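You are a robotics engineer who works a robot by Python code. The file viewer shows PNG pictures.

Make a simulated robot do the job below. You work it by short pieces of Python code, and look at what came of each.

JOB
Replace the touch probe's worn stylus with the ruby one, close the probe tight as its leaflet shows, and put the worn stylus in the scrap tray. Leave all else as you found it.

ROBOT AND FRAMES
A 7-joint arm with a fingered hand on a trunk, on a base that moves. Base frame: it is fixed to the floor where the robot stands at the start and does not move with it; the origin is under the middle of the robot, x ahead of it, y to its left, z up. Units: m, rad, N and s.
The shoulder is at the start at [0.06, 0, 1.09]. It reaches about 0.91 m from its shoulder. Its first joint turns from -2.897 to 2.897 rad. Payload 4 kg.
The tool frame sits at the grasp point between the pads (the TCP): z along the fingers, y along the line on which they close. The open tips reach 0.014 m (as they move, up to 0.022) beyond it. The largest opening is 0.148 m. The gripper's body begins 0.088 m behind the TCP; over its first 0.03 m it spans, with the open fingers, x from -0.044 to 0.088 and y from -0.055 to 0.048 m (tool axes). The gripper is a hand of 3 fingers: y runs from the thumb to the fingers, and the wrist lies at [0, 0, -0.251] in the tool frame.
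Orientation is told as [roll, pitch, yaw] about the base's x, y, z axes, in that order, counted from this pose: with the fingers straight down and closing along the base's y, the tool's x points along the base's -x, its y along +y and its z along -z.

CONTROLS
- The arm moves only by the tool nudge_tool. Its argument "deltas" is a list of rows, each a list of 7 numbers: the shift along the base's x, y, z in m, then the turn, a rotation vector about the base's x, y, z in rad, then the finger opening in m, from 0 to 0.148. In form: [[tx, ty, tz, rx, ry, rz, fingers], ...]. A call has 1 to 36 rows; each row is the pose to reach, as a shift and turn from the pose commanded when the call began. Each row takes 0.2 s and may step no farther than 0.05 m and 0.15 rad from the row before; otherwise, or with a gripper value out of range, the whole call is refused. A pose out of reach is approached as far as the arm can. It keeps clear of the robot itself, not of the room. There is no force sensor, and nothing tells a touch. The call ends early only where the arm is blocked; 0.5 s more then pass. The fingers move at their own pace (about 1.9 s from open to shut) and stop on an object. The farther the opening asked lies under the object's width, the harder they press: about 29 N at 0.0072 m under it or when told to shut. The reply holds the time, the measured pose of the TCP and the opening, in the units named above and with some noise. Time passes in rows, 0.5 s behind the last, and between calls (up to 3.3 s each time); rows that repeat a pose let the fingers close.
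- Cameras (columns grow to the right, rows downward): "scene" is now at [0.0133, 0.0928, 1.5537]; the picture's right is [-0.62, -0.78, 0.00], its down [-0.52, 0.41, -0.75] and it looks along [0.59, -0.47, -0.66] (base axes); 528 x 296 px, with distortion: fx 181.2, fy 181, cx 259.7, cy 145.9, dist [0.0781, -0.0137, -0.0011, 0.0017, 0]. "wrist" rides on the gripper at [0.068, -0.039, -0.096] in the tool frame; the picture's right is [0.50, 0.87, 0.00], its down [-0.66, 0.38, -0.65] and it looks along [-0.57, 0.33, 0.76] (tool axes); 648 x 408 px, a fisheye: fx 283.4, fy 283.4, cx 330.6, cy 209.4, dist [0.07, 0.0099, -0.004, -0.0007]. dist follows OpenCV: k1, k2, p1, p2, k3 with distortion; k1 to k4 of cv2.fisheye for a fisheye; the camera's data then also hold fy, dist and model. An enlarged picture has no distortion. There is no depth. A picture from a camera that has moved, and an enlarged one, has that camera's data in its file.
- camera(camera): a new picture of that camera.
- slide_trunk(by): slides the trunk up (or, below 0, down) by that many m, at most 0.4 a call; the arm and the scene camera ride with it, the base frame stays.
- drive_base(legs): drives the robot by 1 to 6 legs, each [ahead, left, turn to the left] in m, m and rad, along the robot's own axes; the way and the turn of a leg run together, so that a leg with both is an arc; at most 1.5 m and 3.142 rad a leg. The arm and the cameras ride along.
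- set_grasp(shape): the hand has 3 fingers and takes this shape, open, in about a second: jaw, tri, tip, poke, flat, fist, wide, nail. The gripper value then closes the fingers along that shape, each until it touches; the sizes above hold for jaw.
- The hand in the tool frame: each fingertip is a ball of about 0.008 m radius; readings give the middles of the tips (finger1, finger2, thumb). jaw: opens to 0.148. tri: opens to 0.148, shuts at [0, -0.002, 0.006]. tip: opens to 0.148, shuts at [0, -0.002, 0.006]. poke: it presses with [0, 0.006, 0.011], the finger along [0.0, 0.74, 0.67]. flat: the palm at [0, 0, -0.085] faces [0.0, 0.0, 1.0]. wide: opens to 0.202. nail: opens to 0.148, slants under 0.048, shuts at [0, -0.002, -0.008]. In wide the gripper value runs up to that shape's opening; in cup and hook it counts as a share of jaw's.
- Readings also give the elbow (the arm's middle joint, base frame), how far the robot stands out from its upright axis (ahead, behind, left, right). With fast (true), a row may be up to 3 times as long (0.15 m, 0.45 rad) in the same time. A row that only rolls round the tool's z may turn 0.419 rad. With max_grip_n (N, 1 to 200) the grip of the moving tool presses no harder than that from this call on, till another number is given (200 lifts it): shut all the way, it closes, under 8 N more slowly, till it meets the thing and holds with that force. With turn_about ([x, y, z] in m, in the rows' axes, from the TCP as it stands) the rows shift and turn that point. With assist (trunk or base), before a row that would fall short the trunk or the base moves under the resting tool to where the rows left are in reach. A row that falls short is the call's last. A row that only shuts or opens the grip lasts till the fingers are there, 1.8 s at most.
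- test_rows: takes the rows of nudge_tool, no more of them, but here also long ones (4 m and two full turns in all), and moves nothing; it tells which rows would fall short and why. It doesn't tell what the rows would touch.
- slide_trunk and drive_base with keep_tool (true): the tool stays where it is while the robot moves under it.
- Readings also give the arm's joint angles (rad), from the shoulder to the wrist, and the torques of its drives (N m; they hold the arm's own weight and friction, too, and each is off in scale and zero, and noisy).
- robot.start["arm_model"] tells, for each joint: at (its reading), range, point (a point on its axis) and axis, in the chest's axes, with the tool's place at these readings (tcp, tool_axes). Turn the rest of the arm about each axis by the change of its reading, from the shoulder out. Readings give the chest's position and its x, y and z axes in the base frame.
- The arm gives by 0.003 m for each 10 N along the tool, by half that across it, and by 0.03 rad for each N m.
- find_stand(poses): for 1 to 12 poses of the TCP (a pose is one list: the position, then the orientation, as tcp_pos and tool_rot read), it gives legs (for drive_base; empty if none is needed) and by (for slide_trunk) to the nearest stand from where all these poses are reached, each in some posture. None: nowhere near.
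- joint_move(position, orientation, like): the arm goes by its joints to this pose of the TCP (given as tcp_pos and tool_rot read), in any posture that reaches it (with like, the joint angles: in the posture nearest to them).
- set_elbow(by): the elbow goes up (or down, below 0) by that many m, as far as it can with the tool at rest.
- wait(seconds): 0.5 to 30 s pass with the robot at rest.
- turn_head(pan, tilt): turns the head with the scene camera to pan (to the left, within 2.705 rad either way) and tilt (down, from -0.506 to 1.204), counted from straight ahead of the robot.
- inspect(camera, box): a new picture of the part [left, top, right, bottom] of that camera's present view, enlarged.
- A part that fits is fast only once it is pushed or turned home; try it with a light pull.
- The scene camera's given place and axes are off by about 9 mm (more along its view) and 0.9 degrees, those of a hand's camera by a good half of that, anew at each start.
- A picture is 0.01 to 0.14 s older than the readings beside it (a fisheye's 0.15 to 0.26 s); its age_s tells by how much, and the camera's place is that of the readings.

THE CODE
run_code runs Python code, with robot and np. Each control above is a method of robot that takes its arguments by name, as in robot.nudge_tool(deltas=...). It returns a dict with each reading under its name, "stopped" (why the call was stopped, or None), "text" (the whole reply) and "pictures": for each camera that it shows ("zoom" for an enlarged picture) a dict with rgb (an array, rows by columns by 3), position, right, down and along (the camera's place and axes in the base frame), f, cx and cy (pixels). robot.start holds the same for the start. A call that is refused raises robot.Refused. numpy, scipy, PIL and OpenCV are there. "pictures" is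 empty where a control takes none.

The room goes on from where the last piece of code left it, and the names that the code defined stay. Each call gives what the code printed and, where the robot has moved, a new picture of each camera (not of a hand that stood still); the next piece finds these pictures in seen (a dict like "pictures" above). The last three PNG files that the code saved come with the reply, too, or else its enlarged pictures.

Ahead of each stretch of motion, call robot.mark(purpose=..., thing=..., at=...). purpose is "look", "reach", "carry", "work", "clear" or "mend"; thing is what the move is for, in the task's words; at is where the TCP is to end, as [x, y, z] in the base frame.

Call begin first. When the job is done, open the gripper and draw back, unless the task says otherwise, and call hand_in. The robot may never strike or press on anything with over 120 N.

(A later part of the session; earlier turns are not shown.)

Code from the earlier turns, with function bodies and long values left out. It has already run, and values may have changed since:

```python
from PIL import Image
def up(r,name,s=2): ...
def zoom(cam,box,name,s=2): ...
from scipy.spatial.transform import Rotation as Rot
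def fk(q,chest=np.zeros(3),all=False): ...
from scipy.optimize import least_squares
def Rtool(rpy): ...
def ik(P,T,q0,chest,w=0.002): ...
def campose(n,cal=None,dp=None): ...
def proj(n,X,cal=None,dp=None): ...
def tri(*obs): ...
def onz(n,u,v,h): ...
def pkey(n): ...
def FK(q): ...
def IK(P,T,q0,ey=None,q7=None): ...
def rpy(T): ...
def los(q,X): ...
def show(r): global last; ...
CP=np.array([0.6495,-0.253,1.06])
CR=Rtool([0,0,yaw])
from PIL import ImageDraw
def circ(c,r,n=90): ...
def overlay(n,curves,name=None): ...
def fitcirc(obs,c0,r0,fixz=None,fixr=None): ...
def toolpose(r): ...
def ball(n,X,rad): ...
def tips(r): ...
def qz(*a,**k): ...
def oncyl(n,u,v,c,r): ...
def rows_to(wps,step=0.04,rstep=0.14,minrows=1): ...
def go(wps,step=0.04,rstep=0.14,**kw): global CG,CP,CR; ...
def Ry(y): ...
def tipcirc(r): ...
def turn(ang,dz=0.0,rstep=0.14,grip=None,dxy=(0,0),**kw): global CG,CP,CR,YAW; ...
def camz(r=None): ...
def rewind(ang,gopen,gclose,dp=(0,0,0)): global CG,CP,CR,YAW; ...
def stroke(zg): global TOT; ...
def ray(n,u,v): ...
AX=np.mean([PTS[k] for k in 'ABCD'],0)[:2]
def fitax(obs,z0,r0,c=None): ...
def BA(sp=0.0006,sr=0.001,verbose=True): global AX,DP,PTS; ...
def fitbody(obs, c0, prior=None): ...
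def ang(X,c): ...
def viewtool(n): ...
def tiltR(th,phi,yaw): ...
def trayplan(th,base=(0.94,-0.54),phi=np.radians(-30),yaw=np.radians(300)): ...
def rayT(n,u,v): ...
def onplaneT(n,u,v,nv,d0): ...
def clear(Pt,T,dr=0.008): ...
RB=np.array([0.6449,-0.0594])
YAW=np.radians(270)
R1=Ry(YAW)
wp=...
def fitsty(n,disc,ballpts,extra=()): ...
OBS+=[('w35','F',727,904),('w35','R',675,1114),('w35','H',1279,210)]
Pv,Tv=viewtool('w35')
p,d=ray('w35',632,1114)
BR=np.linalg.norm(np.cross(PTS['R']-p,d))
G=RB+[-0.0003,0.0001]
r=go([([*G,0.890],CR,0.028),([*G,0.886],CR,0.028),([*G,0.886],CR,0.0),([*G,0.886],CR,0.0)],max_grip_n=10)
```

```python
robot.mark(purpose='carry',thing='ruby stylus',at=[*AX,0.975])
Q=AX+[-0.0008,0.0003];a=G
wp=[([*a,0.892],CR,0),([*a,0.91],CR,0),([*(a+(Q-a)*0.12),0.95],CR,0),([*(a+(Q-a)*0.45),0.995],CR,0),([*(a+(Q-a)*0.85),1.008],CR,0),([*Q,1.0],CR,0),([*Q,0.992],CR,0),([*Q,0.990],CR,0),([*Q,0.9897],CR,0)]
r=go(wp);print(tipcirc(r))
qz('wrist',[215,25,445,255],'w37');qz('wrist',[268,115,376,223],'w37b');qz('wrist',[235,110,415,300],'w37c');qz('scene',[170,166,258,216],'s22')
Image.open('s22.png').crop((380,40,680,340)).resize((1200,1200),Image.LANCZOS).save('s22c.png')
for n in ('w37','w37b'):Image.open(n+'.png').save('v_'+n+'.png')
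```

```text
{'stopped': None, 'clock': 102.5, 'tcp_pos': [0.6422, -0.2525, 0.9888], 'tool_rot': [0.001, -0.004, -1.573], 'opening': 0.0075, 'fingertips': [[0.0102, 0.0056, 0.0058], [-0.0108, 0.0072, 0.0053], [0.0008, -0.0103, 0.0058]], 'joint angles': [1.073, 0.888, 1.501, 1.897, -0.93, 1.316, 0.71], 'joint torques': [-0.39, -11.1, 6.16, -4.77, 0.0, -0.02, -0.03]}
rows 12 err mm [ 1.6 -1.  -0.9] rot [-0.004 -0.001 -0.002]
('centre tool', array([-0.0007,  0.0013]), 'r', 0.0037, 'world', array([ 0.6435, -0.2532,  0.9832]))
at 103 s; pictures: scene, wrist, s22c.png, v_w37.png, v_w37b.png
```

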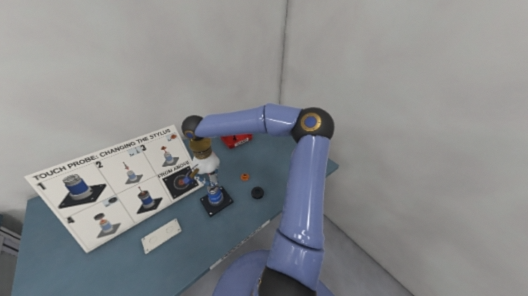

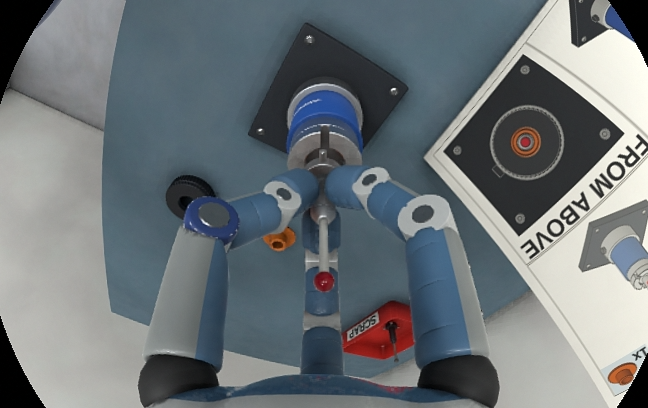

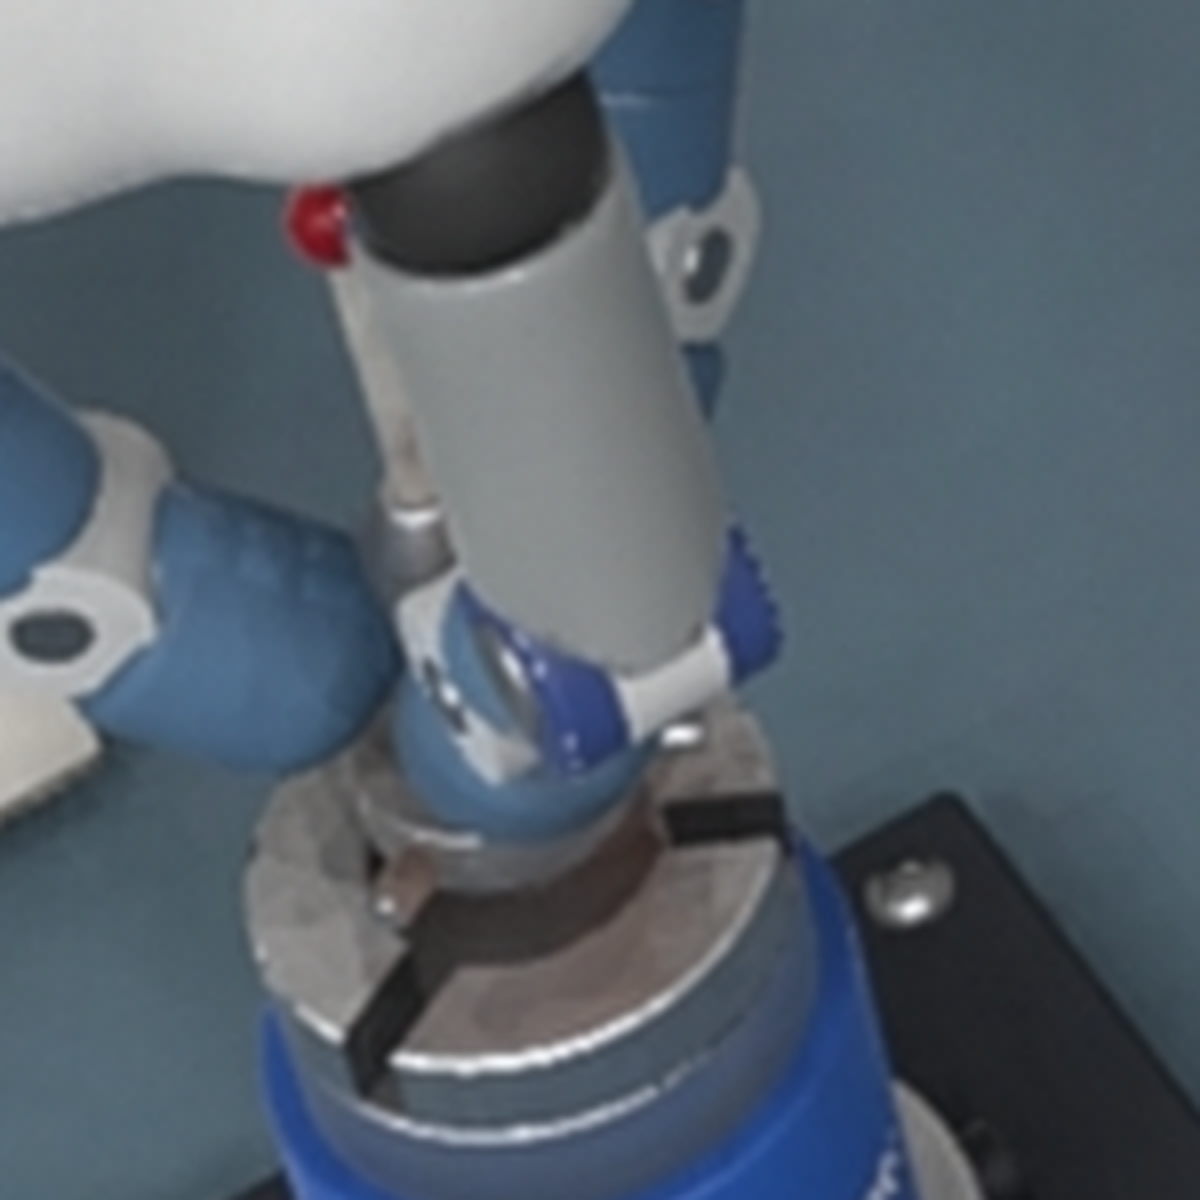

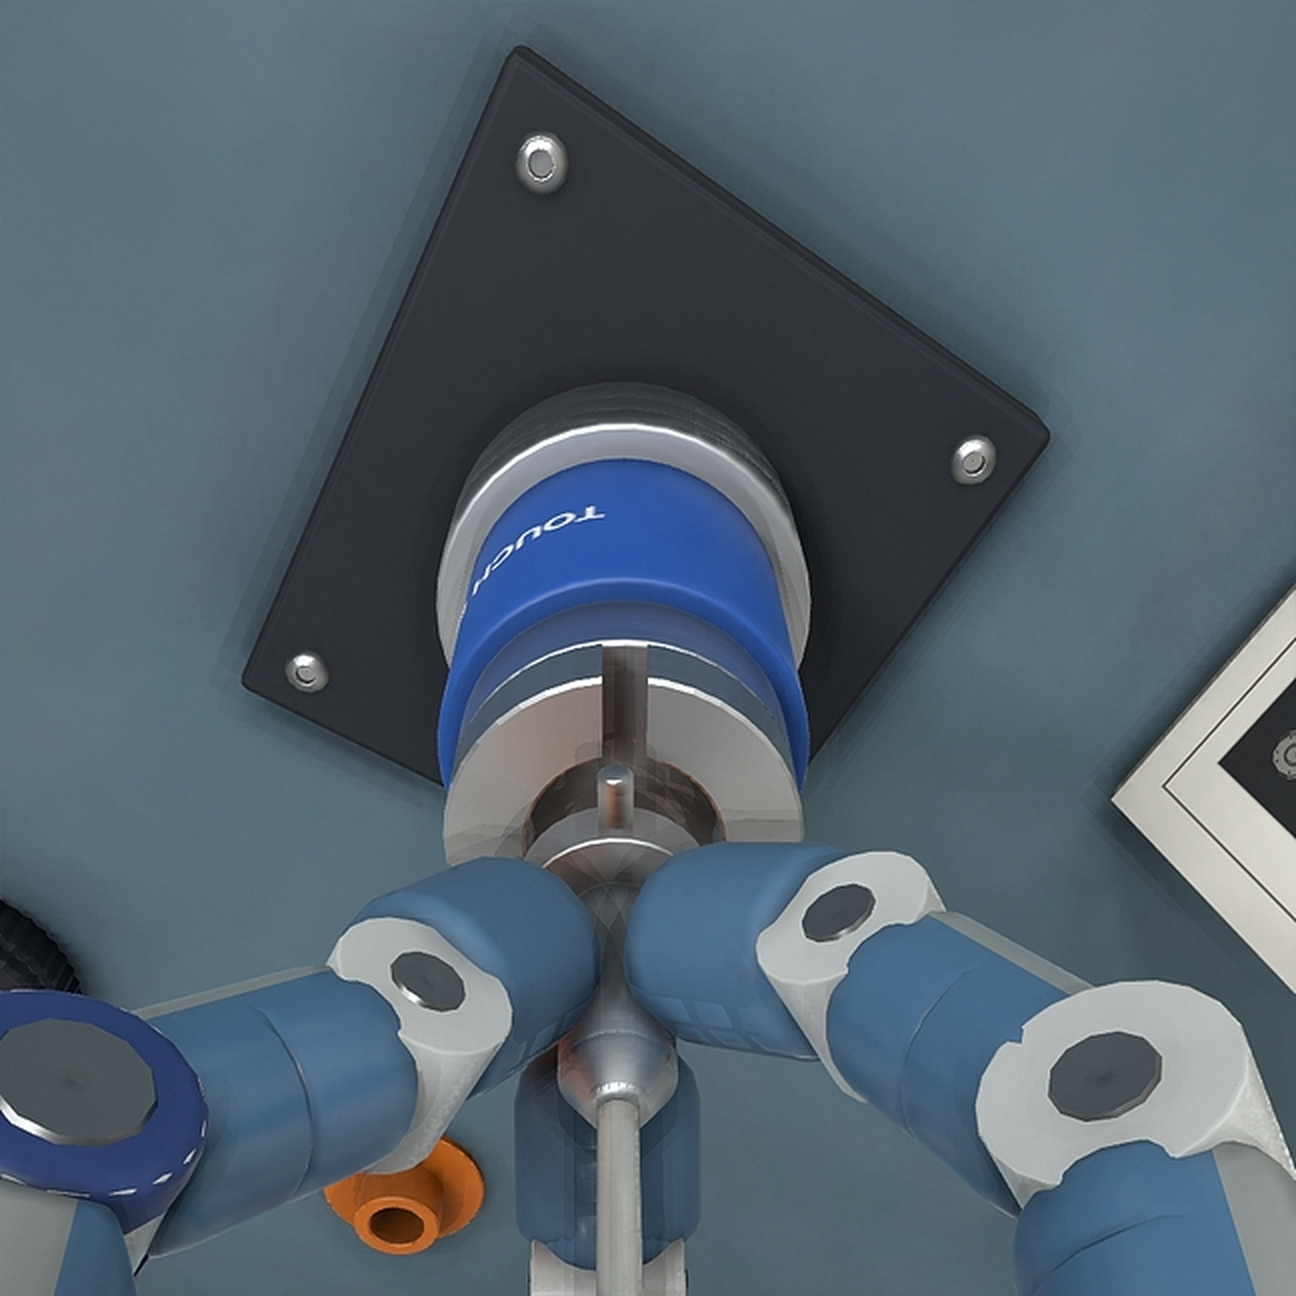

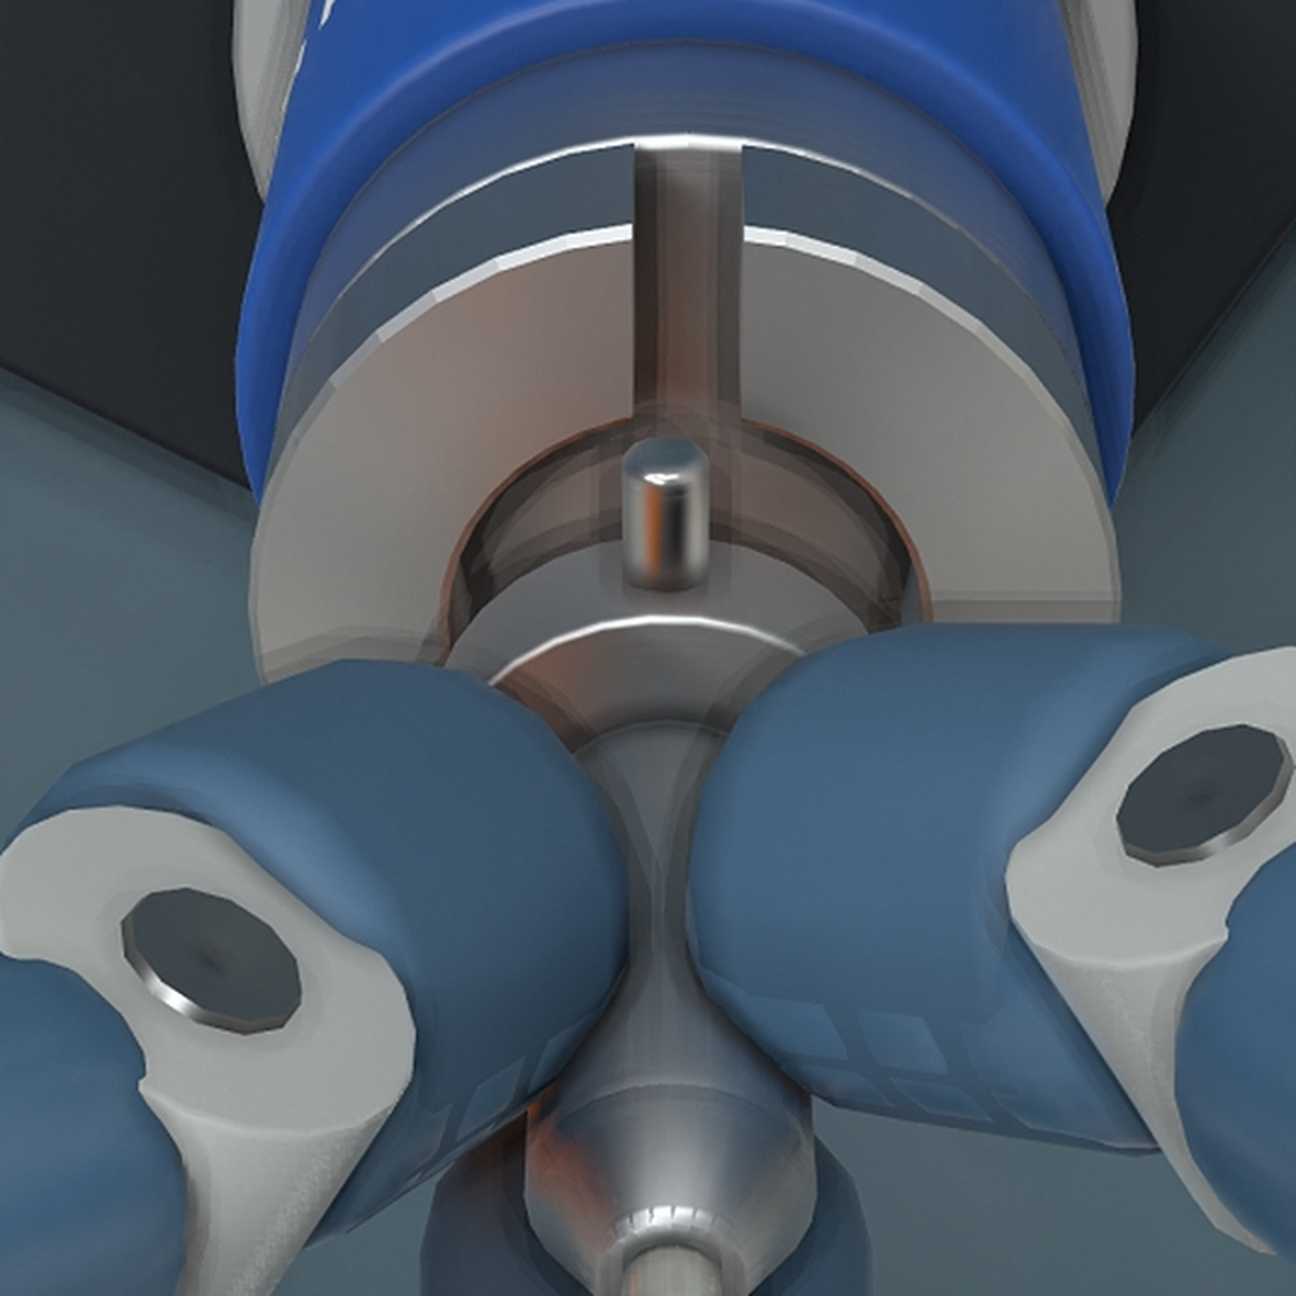

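```python
import cv2
def redball(n,box=None):
    im=np.array(Image.open(n+'.png').convert('RGB')).astype(int)
    m=((im[...,0]>70)&(im[...,0]>2.2*im[...,1])&(im[...,0]>1.6*im[...,2])&(im[...,2]>=im[...,1]-4)).astype(np.uint8)
    if box is not None:
        k=np.zeros_like(m);k[box[1]:box[3],box[0]:box[2]]=1;m*=k
    c=max(cv2.findContours(m,cv2.RETR_EXTERNAL,cv2.CHAIN_APPROX_NONE)[0],key=cv2.contourArea)
    return cv2.fitEllipse(cv2.convexHull(c))
e=redball('w37c',(450,900,850,1296));print(e)
OBS+=[('w37','A',542,162),('w37','B',307,671),('w37','C',973,460)]
qz('scene',[170,172,258,222],'s22b')
OBS+=[('s22','D',607.3,263)];BA(verbose=False)
print('head',fitcirc([('w37b',250,600),('w37b',1121,585),('w37b',630,228),('w37b',746,229),('w37b',332,380),('w37b',1020,362)],[*AX,.95],.022,fixz=.9492))
print('bore',fitcirc([('w37b',441,610),('w37b',933,605),('w37b',630,416),('w37b',742,418),('w37b',480,505),('w37b',870,480)],[*AX,.95],.0124,fixz=.95),AX)
print('ball',tri(('w37c',*e[0]),('s22',461.2,96.2)))
print('pin',tri(('w37b',666,462),('s22',477.5,266.5)))
print('cone top',tri(('w37b',668,1275),('s22',483.3,164.5)))
ex=[('w37b',660,618,0,.0112),('w37b',492,685,0,.0112),('w37b',805,652,0,.0112),('w37b',560,562,-.0085,.0113),('w37b',770,553,-.0085,.0113),('w37b',450,662,-.0085,.0113),('w37b',868,632,-.0085,.0113),('w37b',660,720,0,.006),('w37b',665,1086,.026,.006),('w37b',527,1180,.026,.006),('w37b',817,1180,.026,.006)]
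bo=[('w37c',e[0][0]+s*e[1][0]/2,e[0][1],.0649,.00384) for s in (-1,1)]+[('w37c',e[0][0],e[0][1],.0649,0)]
print(fitbody(ex+bo,[*AX,.963]))
print(viewtool('w37')[0],CP)
```

```text
((646.0064697265625, 1149.4915771484375), (128.65000915527344, 133.32164001464844), 9.61396312713623)
head (array([ 0.6418, -0.2521,  0.9492,  0.022 ]), np.float64(1e-05))
bore (array([ 0.6416, -0.2516,  0.95  ,  0.0124]), np.float64(4e-05)) [ 0.64142599 -0.25171823]
ball (array([ 0.6407, -0.2507,  1.0311]), [0.0, 0.0])
pin (array([ 0.6329, -0.2382,  0.9618]), [0.0003, 0.0003])
cone top (array([ 0.6405, -0.2515,  0.9977]), [0.0004, 0.0004])
(array([ 0.6419, -0.2539,  0.964 ,  0.0069,  0.0047]), array([0.0001, 0.0003, 0.0005, 0.0035, 0.0057]), np.float64(2.51))
[ 0.6396195  -0.25220529  0.98908893] [ 0.64057997 -0.25146043  0.9897    ]
at 103 s; pictures: s22b.png
```

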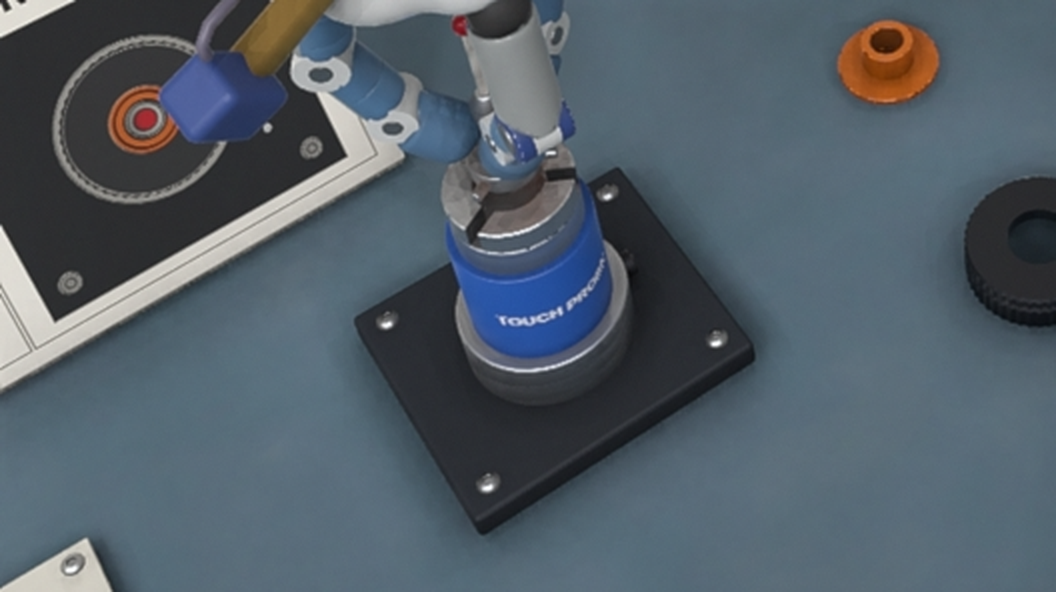

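```python
OBS+=[('s22b','A',487,483),('s22b','B',716,340),('s22b','C',387,321),('s22b','D',607,193)];BA(verbose=False)
def frame(c,lx,ly,az):
    a=np.array([lx,ly,1.]);a/=np.linalg.norm(a);e=np.array([np.cos(az),np.sin(az),0]);e-=a*(e@a);e/=np.linalg.norm(e);return np.array(c),e,np.cross(a,e),a
def ring(F,h,rr,n=80):
    c,e,f,a=F;t=np.linspace(0,2*np.pi,n)[:,None];return c+a*h+rr*(e*np.cos(t)+f*np.sin(t))
def stymodel(F,n):
    c,e,f,a=F;cur=[ring(F,0,.0112),ring(F,-.0085,.0113),ring(F,.026,.006,30),ball(n,c+a*.0649,.00384)]
    for k in range(3):
        d=e*np.cos(k*2.094)+f*np.sin(k*2.094);s=np.cross(a,d);t=np.linspace(0,2*np.pi,20)[:,None]
        cur.append(c-a*.0037+d*.0170+.0018*(s*np.cos(t)+a*np.sin(t)))
    return cur
def headmodel():
    cur=[circ([*AX,.95],.0215),circ([*AX,.95],.0124,60)]
    for k in range(3):
        az=np.radians(119+120*k);d=np.array([np.cos(az),np.sin(az),0]);s=np.array([-d[1],d[0],0])
        for sg in (-1,1):cur.append(np.r_[AX,.95]+np.linspace(.0122,.0215,10)[:,None]*d+sg*.00255*s)
    return cur
def ovcrop(n,curves,box,k,name):
    im=Image.open(n+'.png').convert('RGB').crop(box);im=im.resize((im.width*k,im.height*k),Image.LANCZOS);d=ImageDraw.Draw(im)
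    for col,cs in curves:
        for c in cs:
            for p in (proj(n,c,dp=DP.get(pkey(n)))+0.5-box[:2])*k-0.5:d.ellipse([p[0]-1.5,p[1]-1.5,p[0]+1.5,p[1]+1.5],fill=col)
    im.save(name)
F1=frame([0.6419,-0.2539,0.964],.0069,.0047,np.radians(119.5));F2=frame([0.6405,-0.2517,0.9662],.003,.015,np.radians(119.5))
ovcrop('s22',[('lime',headmodel()),('red',stymodel(F1,'s22')),('cyan',stymodel(F2,'s22'))],(420,70,600,330),5,'o1.png')
ovcrop('w37b',[('lime',headmodel()),('red',stymodel(F1,'w37b')),('cyan',stymodel(F2,'w37b'))],(0,0,1296,1296),1,'o2.png')
for n,b in (('w35',(550,1000,800,1250)),('w37c',(450,900,850,1296)),('w13c',(700,880,900,1050))):
    e=redball(n,b);p,d=ray(n,*e[0]);p1,d1=ray(n,e[0][0]+min(e[1])/2,e[0][1]);p2,d2=ray(n,e[0][0],e[0][1]+min(e[1])/2)
    angs=[]
    for t in np.linspace(0,2*np.pi,24):
        th=np.radians(e[2]);u=e[0][0]+e[1][0]/2*np.cos(t)*np.cos(th)-e[1][1]/2*np.sin(t)*np.sin(th);v=e[0][1]+e[1][0]/2*np.cos(t)*np.sin(th)+e[1][1]/2*np.sin(t)*np.cos(th)
        angs.append(np.linalg.norm(np.cross(ray(n,u,v)[1],d)))
    print(n,np.mean(angs),'r if at holder',np.mean(angs)*np.linalg.norm(PTS['R']-p),'pos if r=.0038',(p+d*.0038/np.mean(angs)).round(4),(p+d*.004/np.mean(angs)).round(4))
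```

```text
w35 0.03171940122794803 r if at holder 0.0037215954857452937 pos if r=.0038 [ 0.6457 -0.0607  0.922 ] [ 0.648  -0.0649  0.9178]
w37c 0.034287349443320146 r if at holder 0.007180555861849115 pos if r=.0038 [ 0.6428 -0.2545  1.0281] [ 0.6451 -0.2586  1.0248]
w13c 0.014287402339711368 r if at holder 0.003728000436707428 pos if r=.0038 [ 0.6467 -0.0551  0.9212] [ 0.6515 -0.044   0.9142]
at 103 s; pictures: o1.png, o2.png
```

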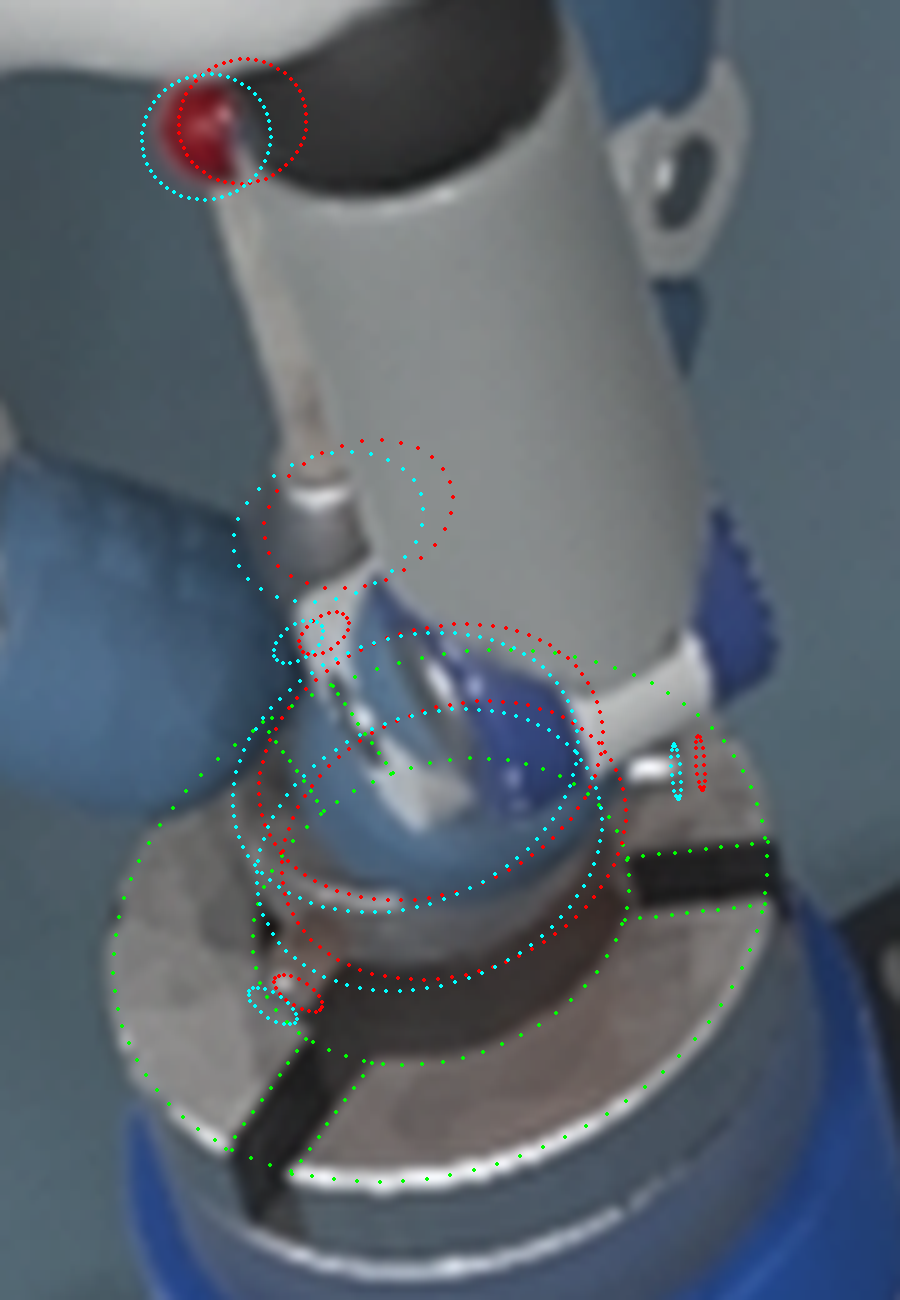

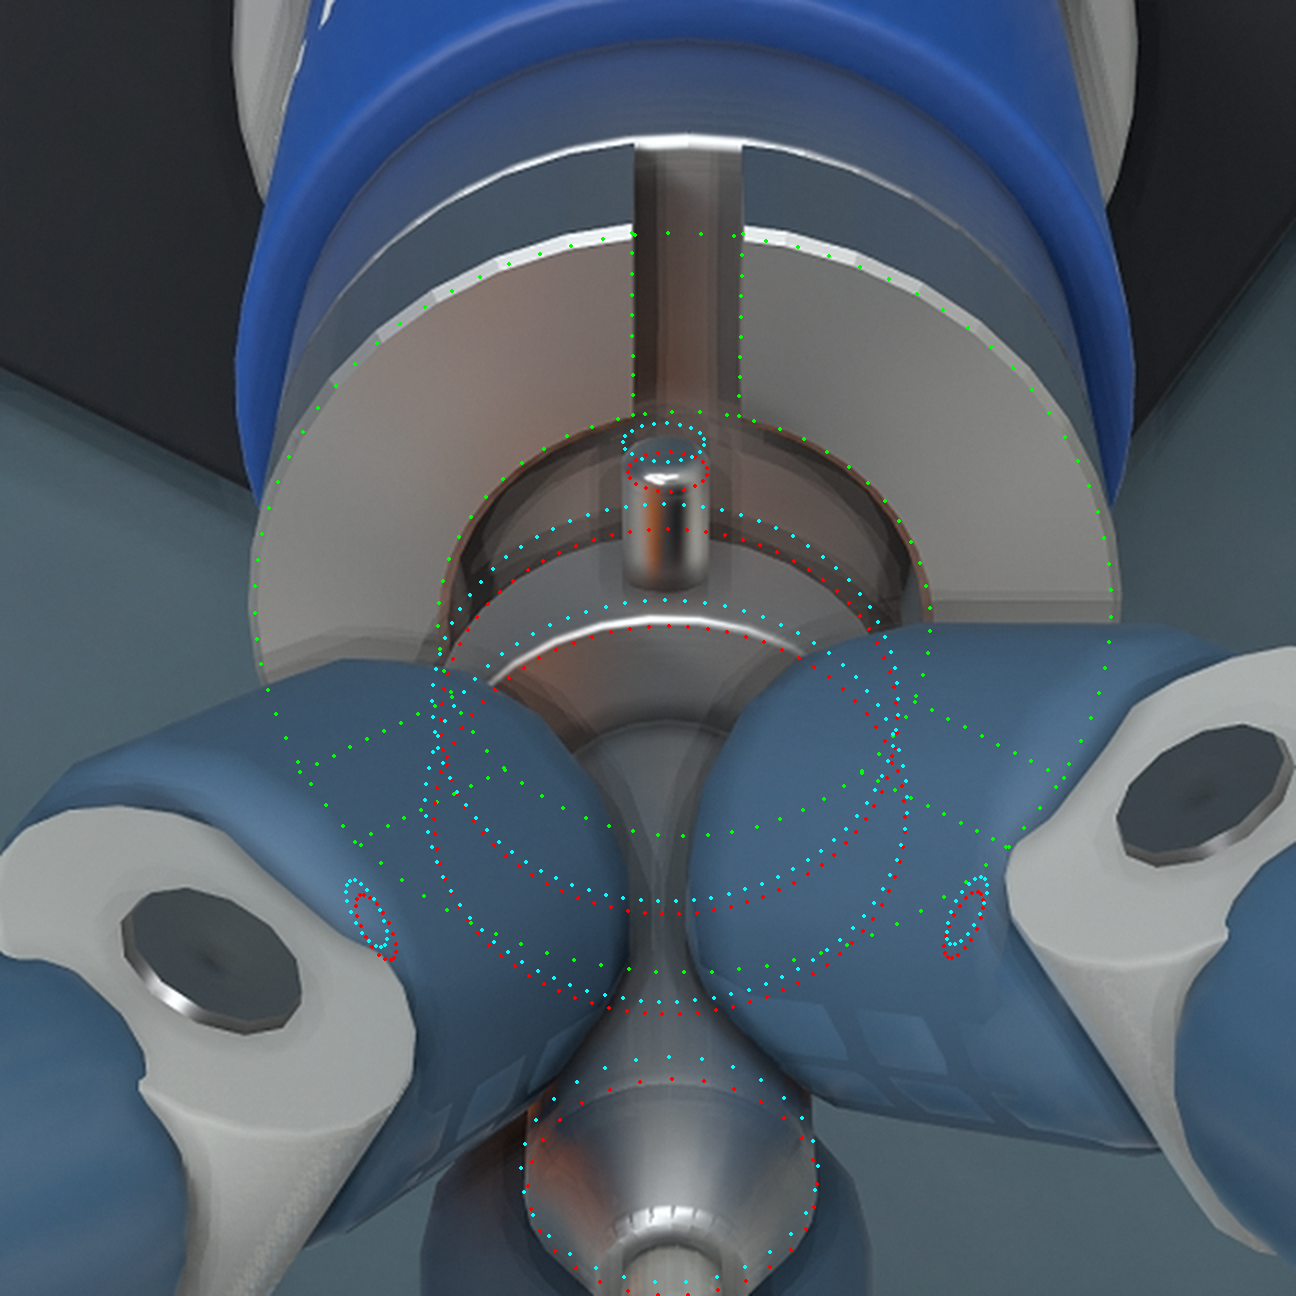

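```python
def o1(u,v):return (u+0.5)/5+420-0.5,(v+0.5)/5+70-0.5
def jointfit(rings,balls,pins,c0):
    def res(x):
        F=frame(x[:3],x[3],x[4],x[5]);c,e,f,a=F;o=[]
        sg=lambda n:0.0001 if n[0]=='w' else 0.00025
        for n,u,v,h,rr in rings:
            p,d=ray(n,u,v);cc=c+a*h;X=p+d*((cc-p)@a)/(d@a);o.append((np.linalg.norm(X-cc)-rr)/sg(n)/1.4)
        for n,u,v,rr in balls:
            p,d=ray(n,u,v);q=c+a*.0647-p;q=q-d*(q@d)
            o+=list(q/sg(n)) if rr==0 else [(np.linalg.norm(q)-rr)/(0.00003 if n[0]=='w' else sg(n))]
        for n,u,v,k in pins:
            p,d=ray(n,u,v);q=c-a*.0038+.017*(e*np.cos(k*2.094)+f*np.sin(k*2.094))-p;o+=list((q-d*(q@d))/sg(n)/1.5)
        return np.array(o)
    s=least_squares(res,np.r_[c0,0,0,2.08],x_scale=[.001]*3+[.02]*3)
    return s.x,np.sqrt(np.diag(np.linalg.inv(s.jac.T@s.jac))).round(4),np.round(np.std(s.fun),2)
e=redball('w37c',(450,900,850,1296))
rings=[(n,u,v,(-.008 if h<0 else h),rr) for n,u,v,h,rr in ex if h<0.01]+[('s22',*o1(365,902),0,.0112),('s22',*o1(300,878),0,.0112),('s22',*o1(420,965),-.008,.0113),('s22',*o1(520,942),-.008,.0113)]
balls=[('w37c',*e[0],0),('w37c',e[0][0]-e[1][0]/2,e[0][1],.003725),('w37c',e[0][0]+e[1][0]/2,e[0][1],.003725),('s22',*o1(157,132),.0037),('s22',*o1(205,80),.0037),('s22',*o1(210,184),.0037)]
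pins=[('w37b',666,460,0),('s22',*o1(287,995),0),('s22',*o1(680,765),1)]
x,sd,q=jointfit(rings,balls,pins,[*AX,.965]);print(x.round(4),np.degrees(x[5]),sd,q)
F=frame(x[:3],*x[3:]);print('base offset from bore',(F[0]-F[3]*.008)[:2]-[0.6416,-0.2517])
```

```text
[ 0.6414 -0.253   0.9653  0.      0.0152  2.0896] 119.72719419158184 [0.0001 0.0001 0.0002 0.0016 0.0025 0.0091] 1.0
base offset from bore [-0.00015167 -0.00144246]
at 103 s; pictures: none, as the robot has not moved
```

```python
robot.mark(purpose='work',thing='ruby stylus',at=[0.6408,-0.2505,0.9724])
Rn=Rot.from_rotvec([0.012,0,0]).as_matrix()@Rot.from_rotvec([0,0,-0.01]).as_matrix()@CR
Q=CP[:2]+[0.0002,0.0011];z0=CP[2]
r=go([([*Q,z0-0.003],Rn,0),([*Q,z0-0.0055],Rn,0),([*Q,z0-0.0075],Rn,0),([*Q,z0-0.0092],Rn,0),([*Q,z0-0.0095],Rn,0)])
qz('wrist',[268,115,376,223],'w38b');qz('scene',[170,166,258,216],'s23')
ovcrop('s23',[],(420,70,600,330),5,'o1.png');print(redball(qz('wrist',[235,110,415,300],'w38c') and 'w38c',(450,900,850,1296)));Image.open('w38b.png').save('o2.png')
```

```text
{'stopped': None, 'clock': 103.7, 'tcp_pos': [0.6408, -0.2513, 0.9795], 'tool_rot': [0.0, 0.008, -1.585], 'opening': 0.0076, 'fingertips': [[0.0102, 0.0056, 0.0058], [-0.0108, 0.0072, 0.0053], [0.0008, -0.0103, 0.0058]], 'joint angles': [1.066, 0.901, 1.482, 1.904, -0.937, 1.293, 0.721], 'joint torques': [-0.48, -11.19, 6.47, -4.53, 0.14, -0.2, -0.05]}
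rows 5 err mm [ 0.  -0.9 -0.7] rot [-0.004 -0.    -0.004]
((645.6088256835938, 1149.8743896484375), (128.5212860107422, 134.27210998535156), 17.397537231445312)
at 104 s; pictures: scene, wrist, o1.png, w38c.png, o2.png
```

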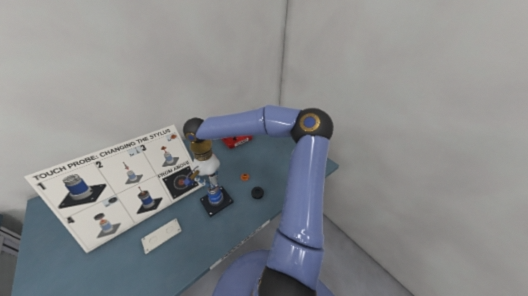

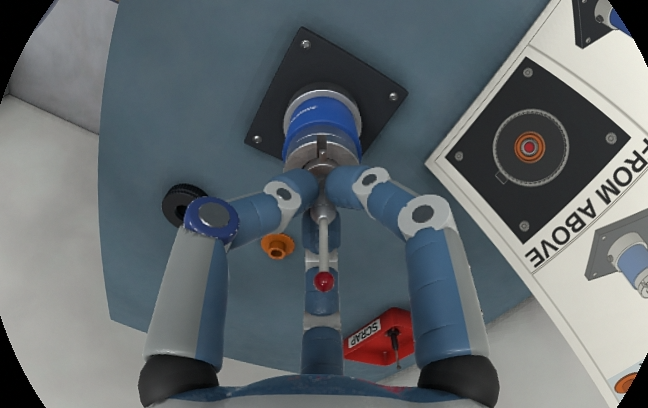

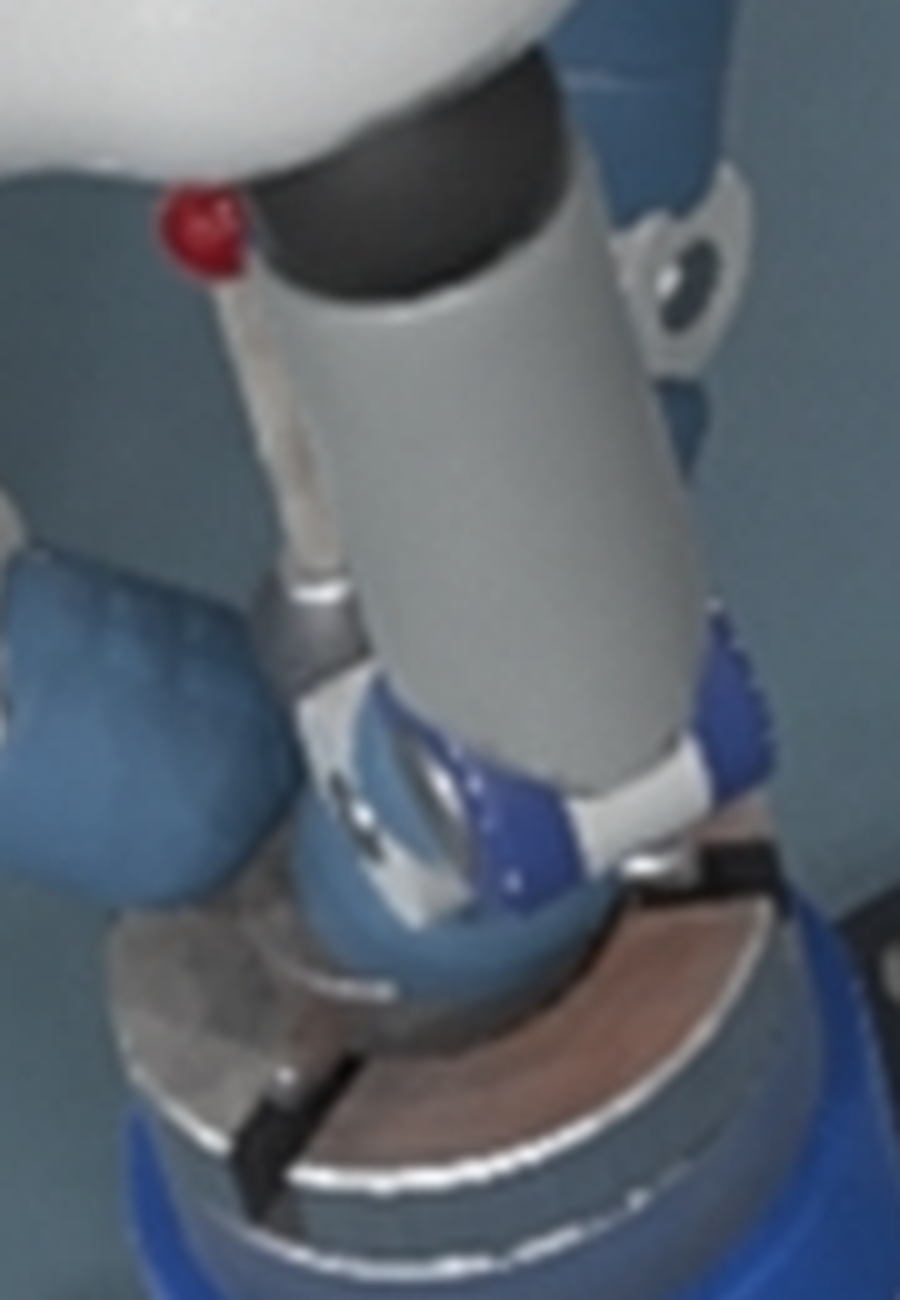

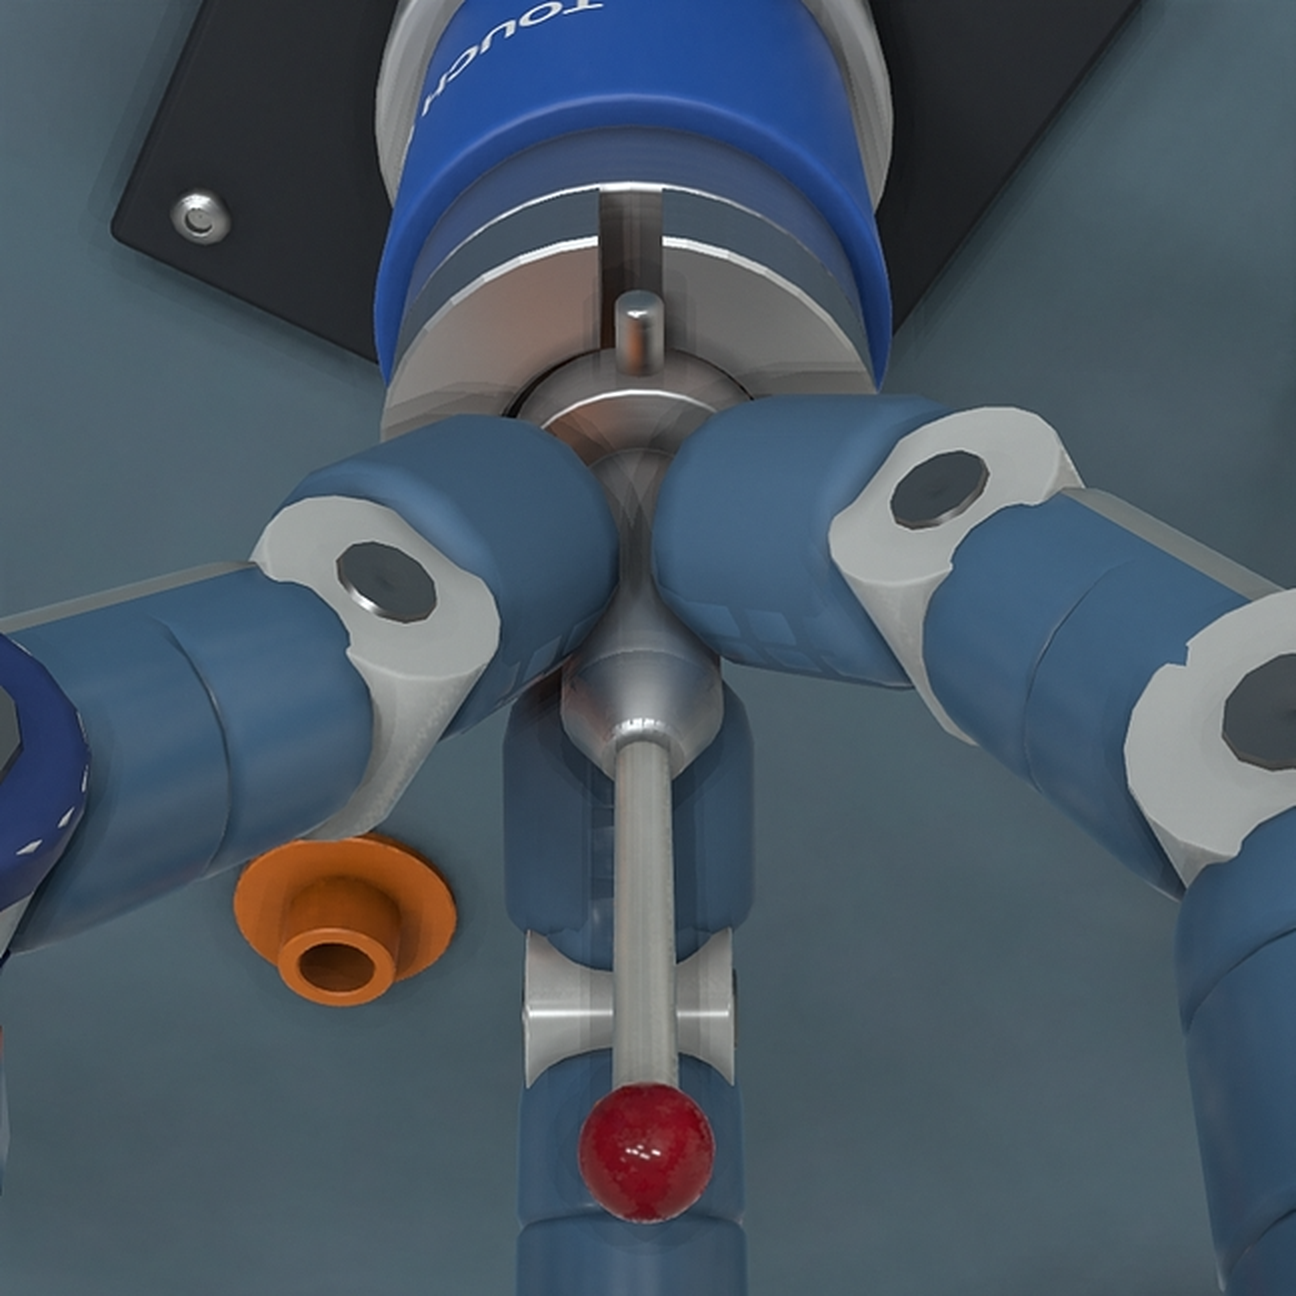

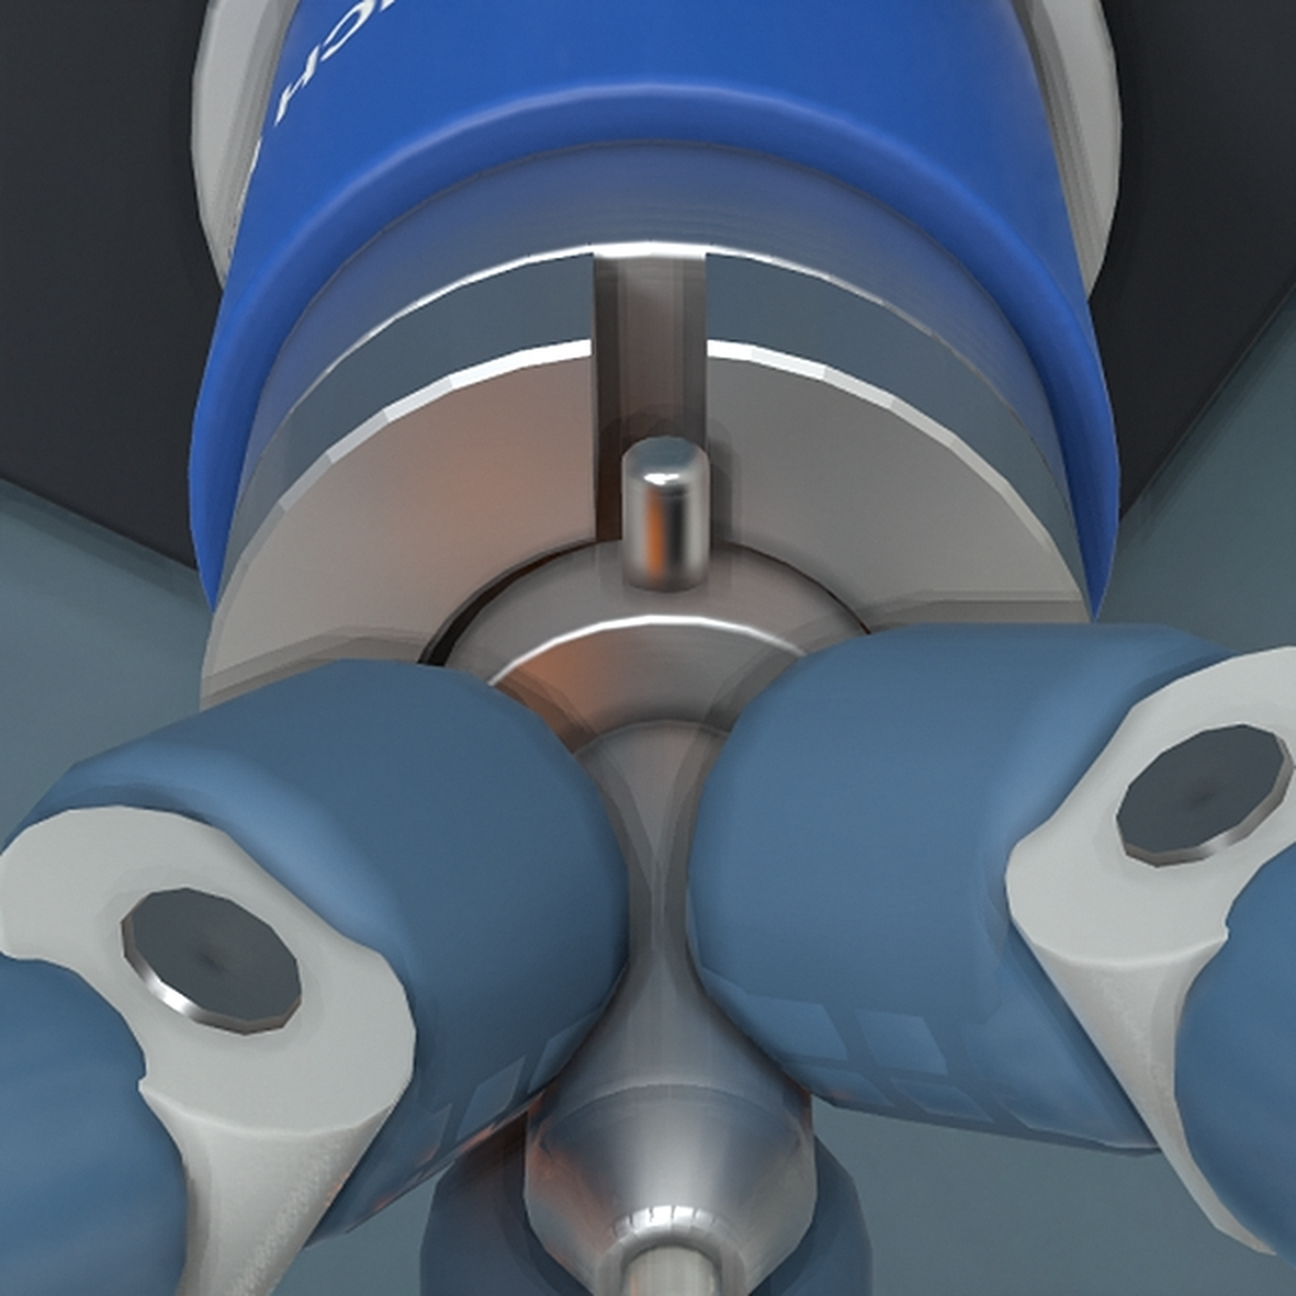

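```python
Q=CP[:2]+[-0.0005,-0.0003];z1=CP[2]
r=go([([*Q,z1-0.0005],CR,0),([*Q,z1-0.003],CR,0),([*Q,z1-0.0055],CR,0),([*Q,z1-0.0075],CR,0),([*Q,z1-0.0088],CR,0),([*Q,z1-0.009],CR,0)])
qz('wrist',[268,115,376,223],'w39b');qz('scene',[170,166,258,216],'s24')
ovcrop('s24',[],(420,70,600,330),5,'o1.png');print(redball(qz('wrist',[235,110,415,300],'w39c') and 'w39c',(450,900,850,1296)));Image.open('w39b.png').save('o2.png')
```

```text
{'stopped': None, 'clock': 105.0, 'tcp_pos': [0.6404, -0.2516, 0.9718], 'tool_rot': [0.0, 0.008, -1.585], 'opening': 0.0077, 'fingertips': [[0.0099, 0.005, 0.0045], [-0.0108, 0.0072, 0.0053], [0.0008, -0.0103, 0.0058]], 'joint angles': [1.065, 0.906, 1.466, 1.916, -0.949, 1.274, 0.726], 'joint torques': [0.12, -11.1, 5.63, -3.93, -0.01, 0.0, -0.06]}
rows 6 err mm [ 0.1 -0.9  0.6] rot [-0.004 -0.    -0.004]
((643.8989868164062, 1146.9068603515625), (128.88343811035156, 133.6120147705078), 14.14481258392334)
at 105 s; pictures: scene, wrist, o1.png, w39c.png, o2.png
```

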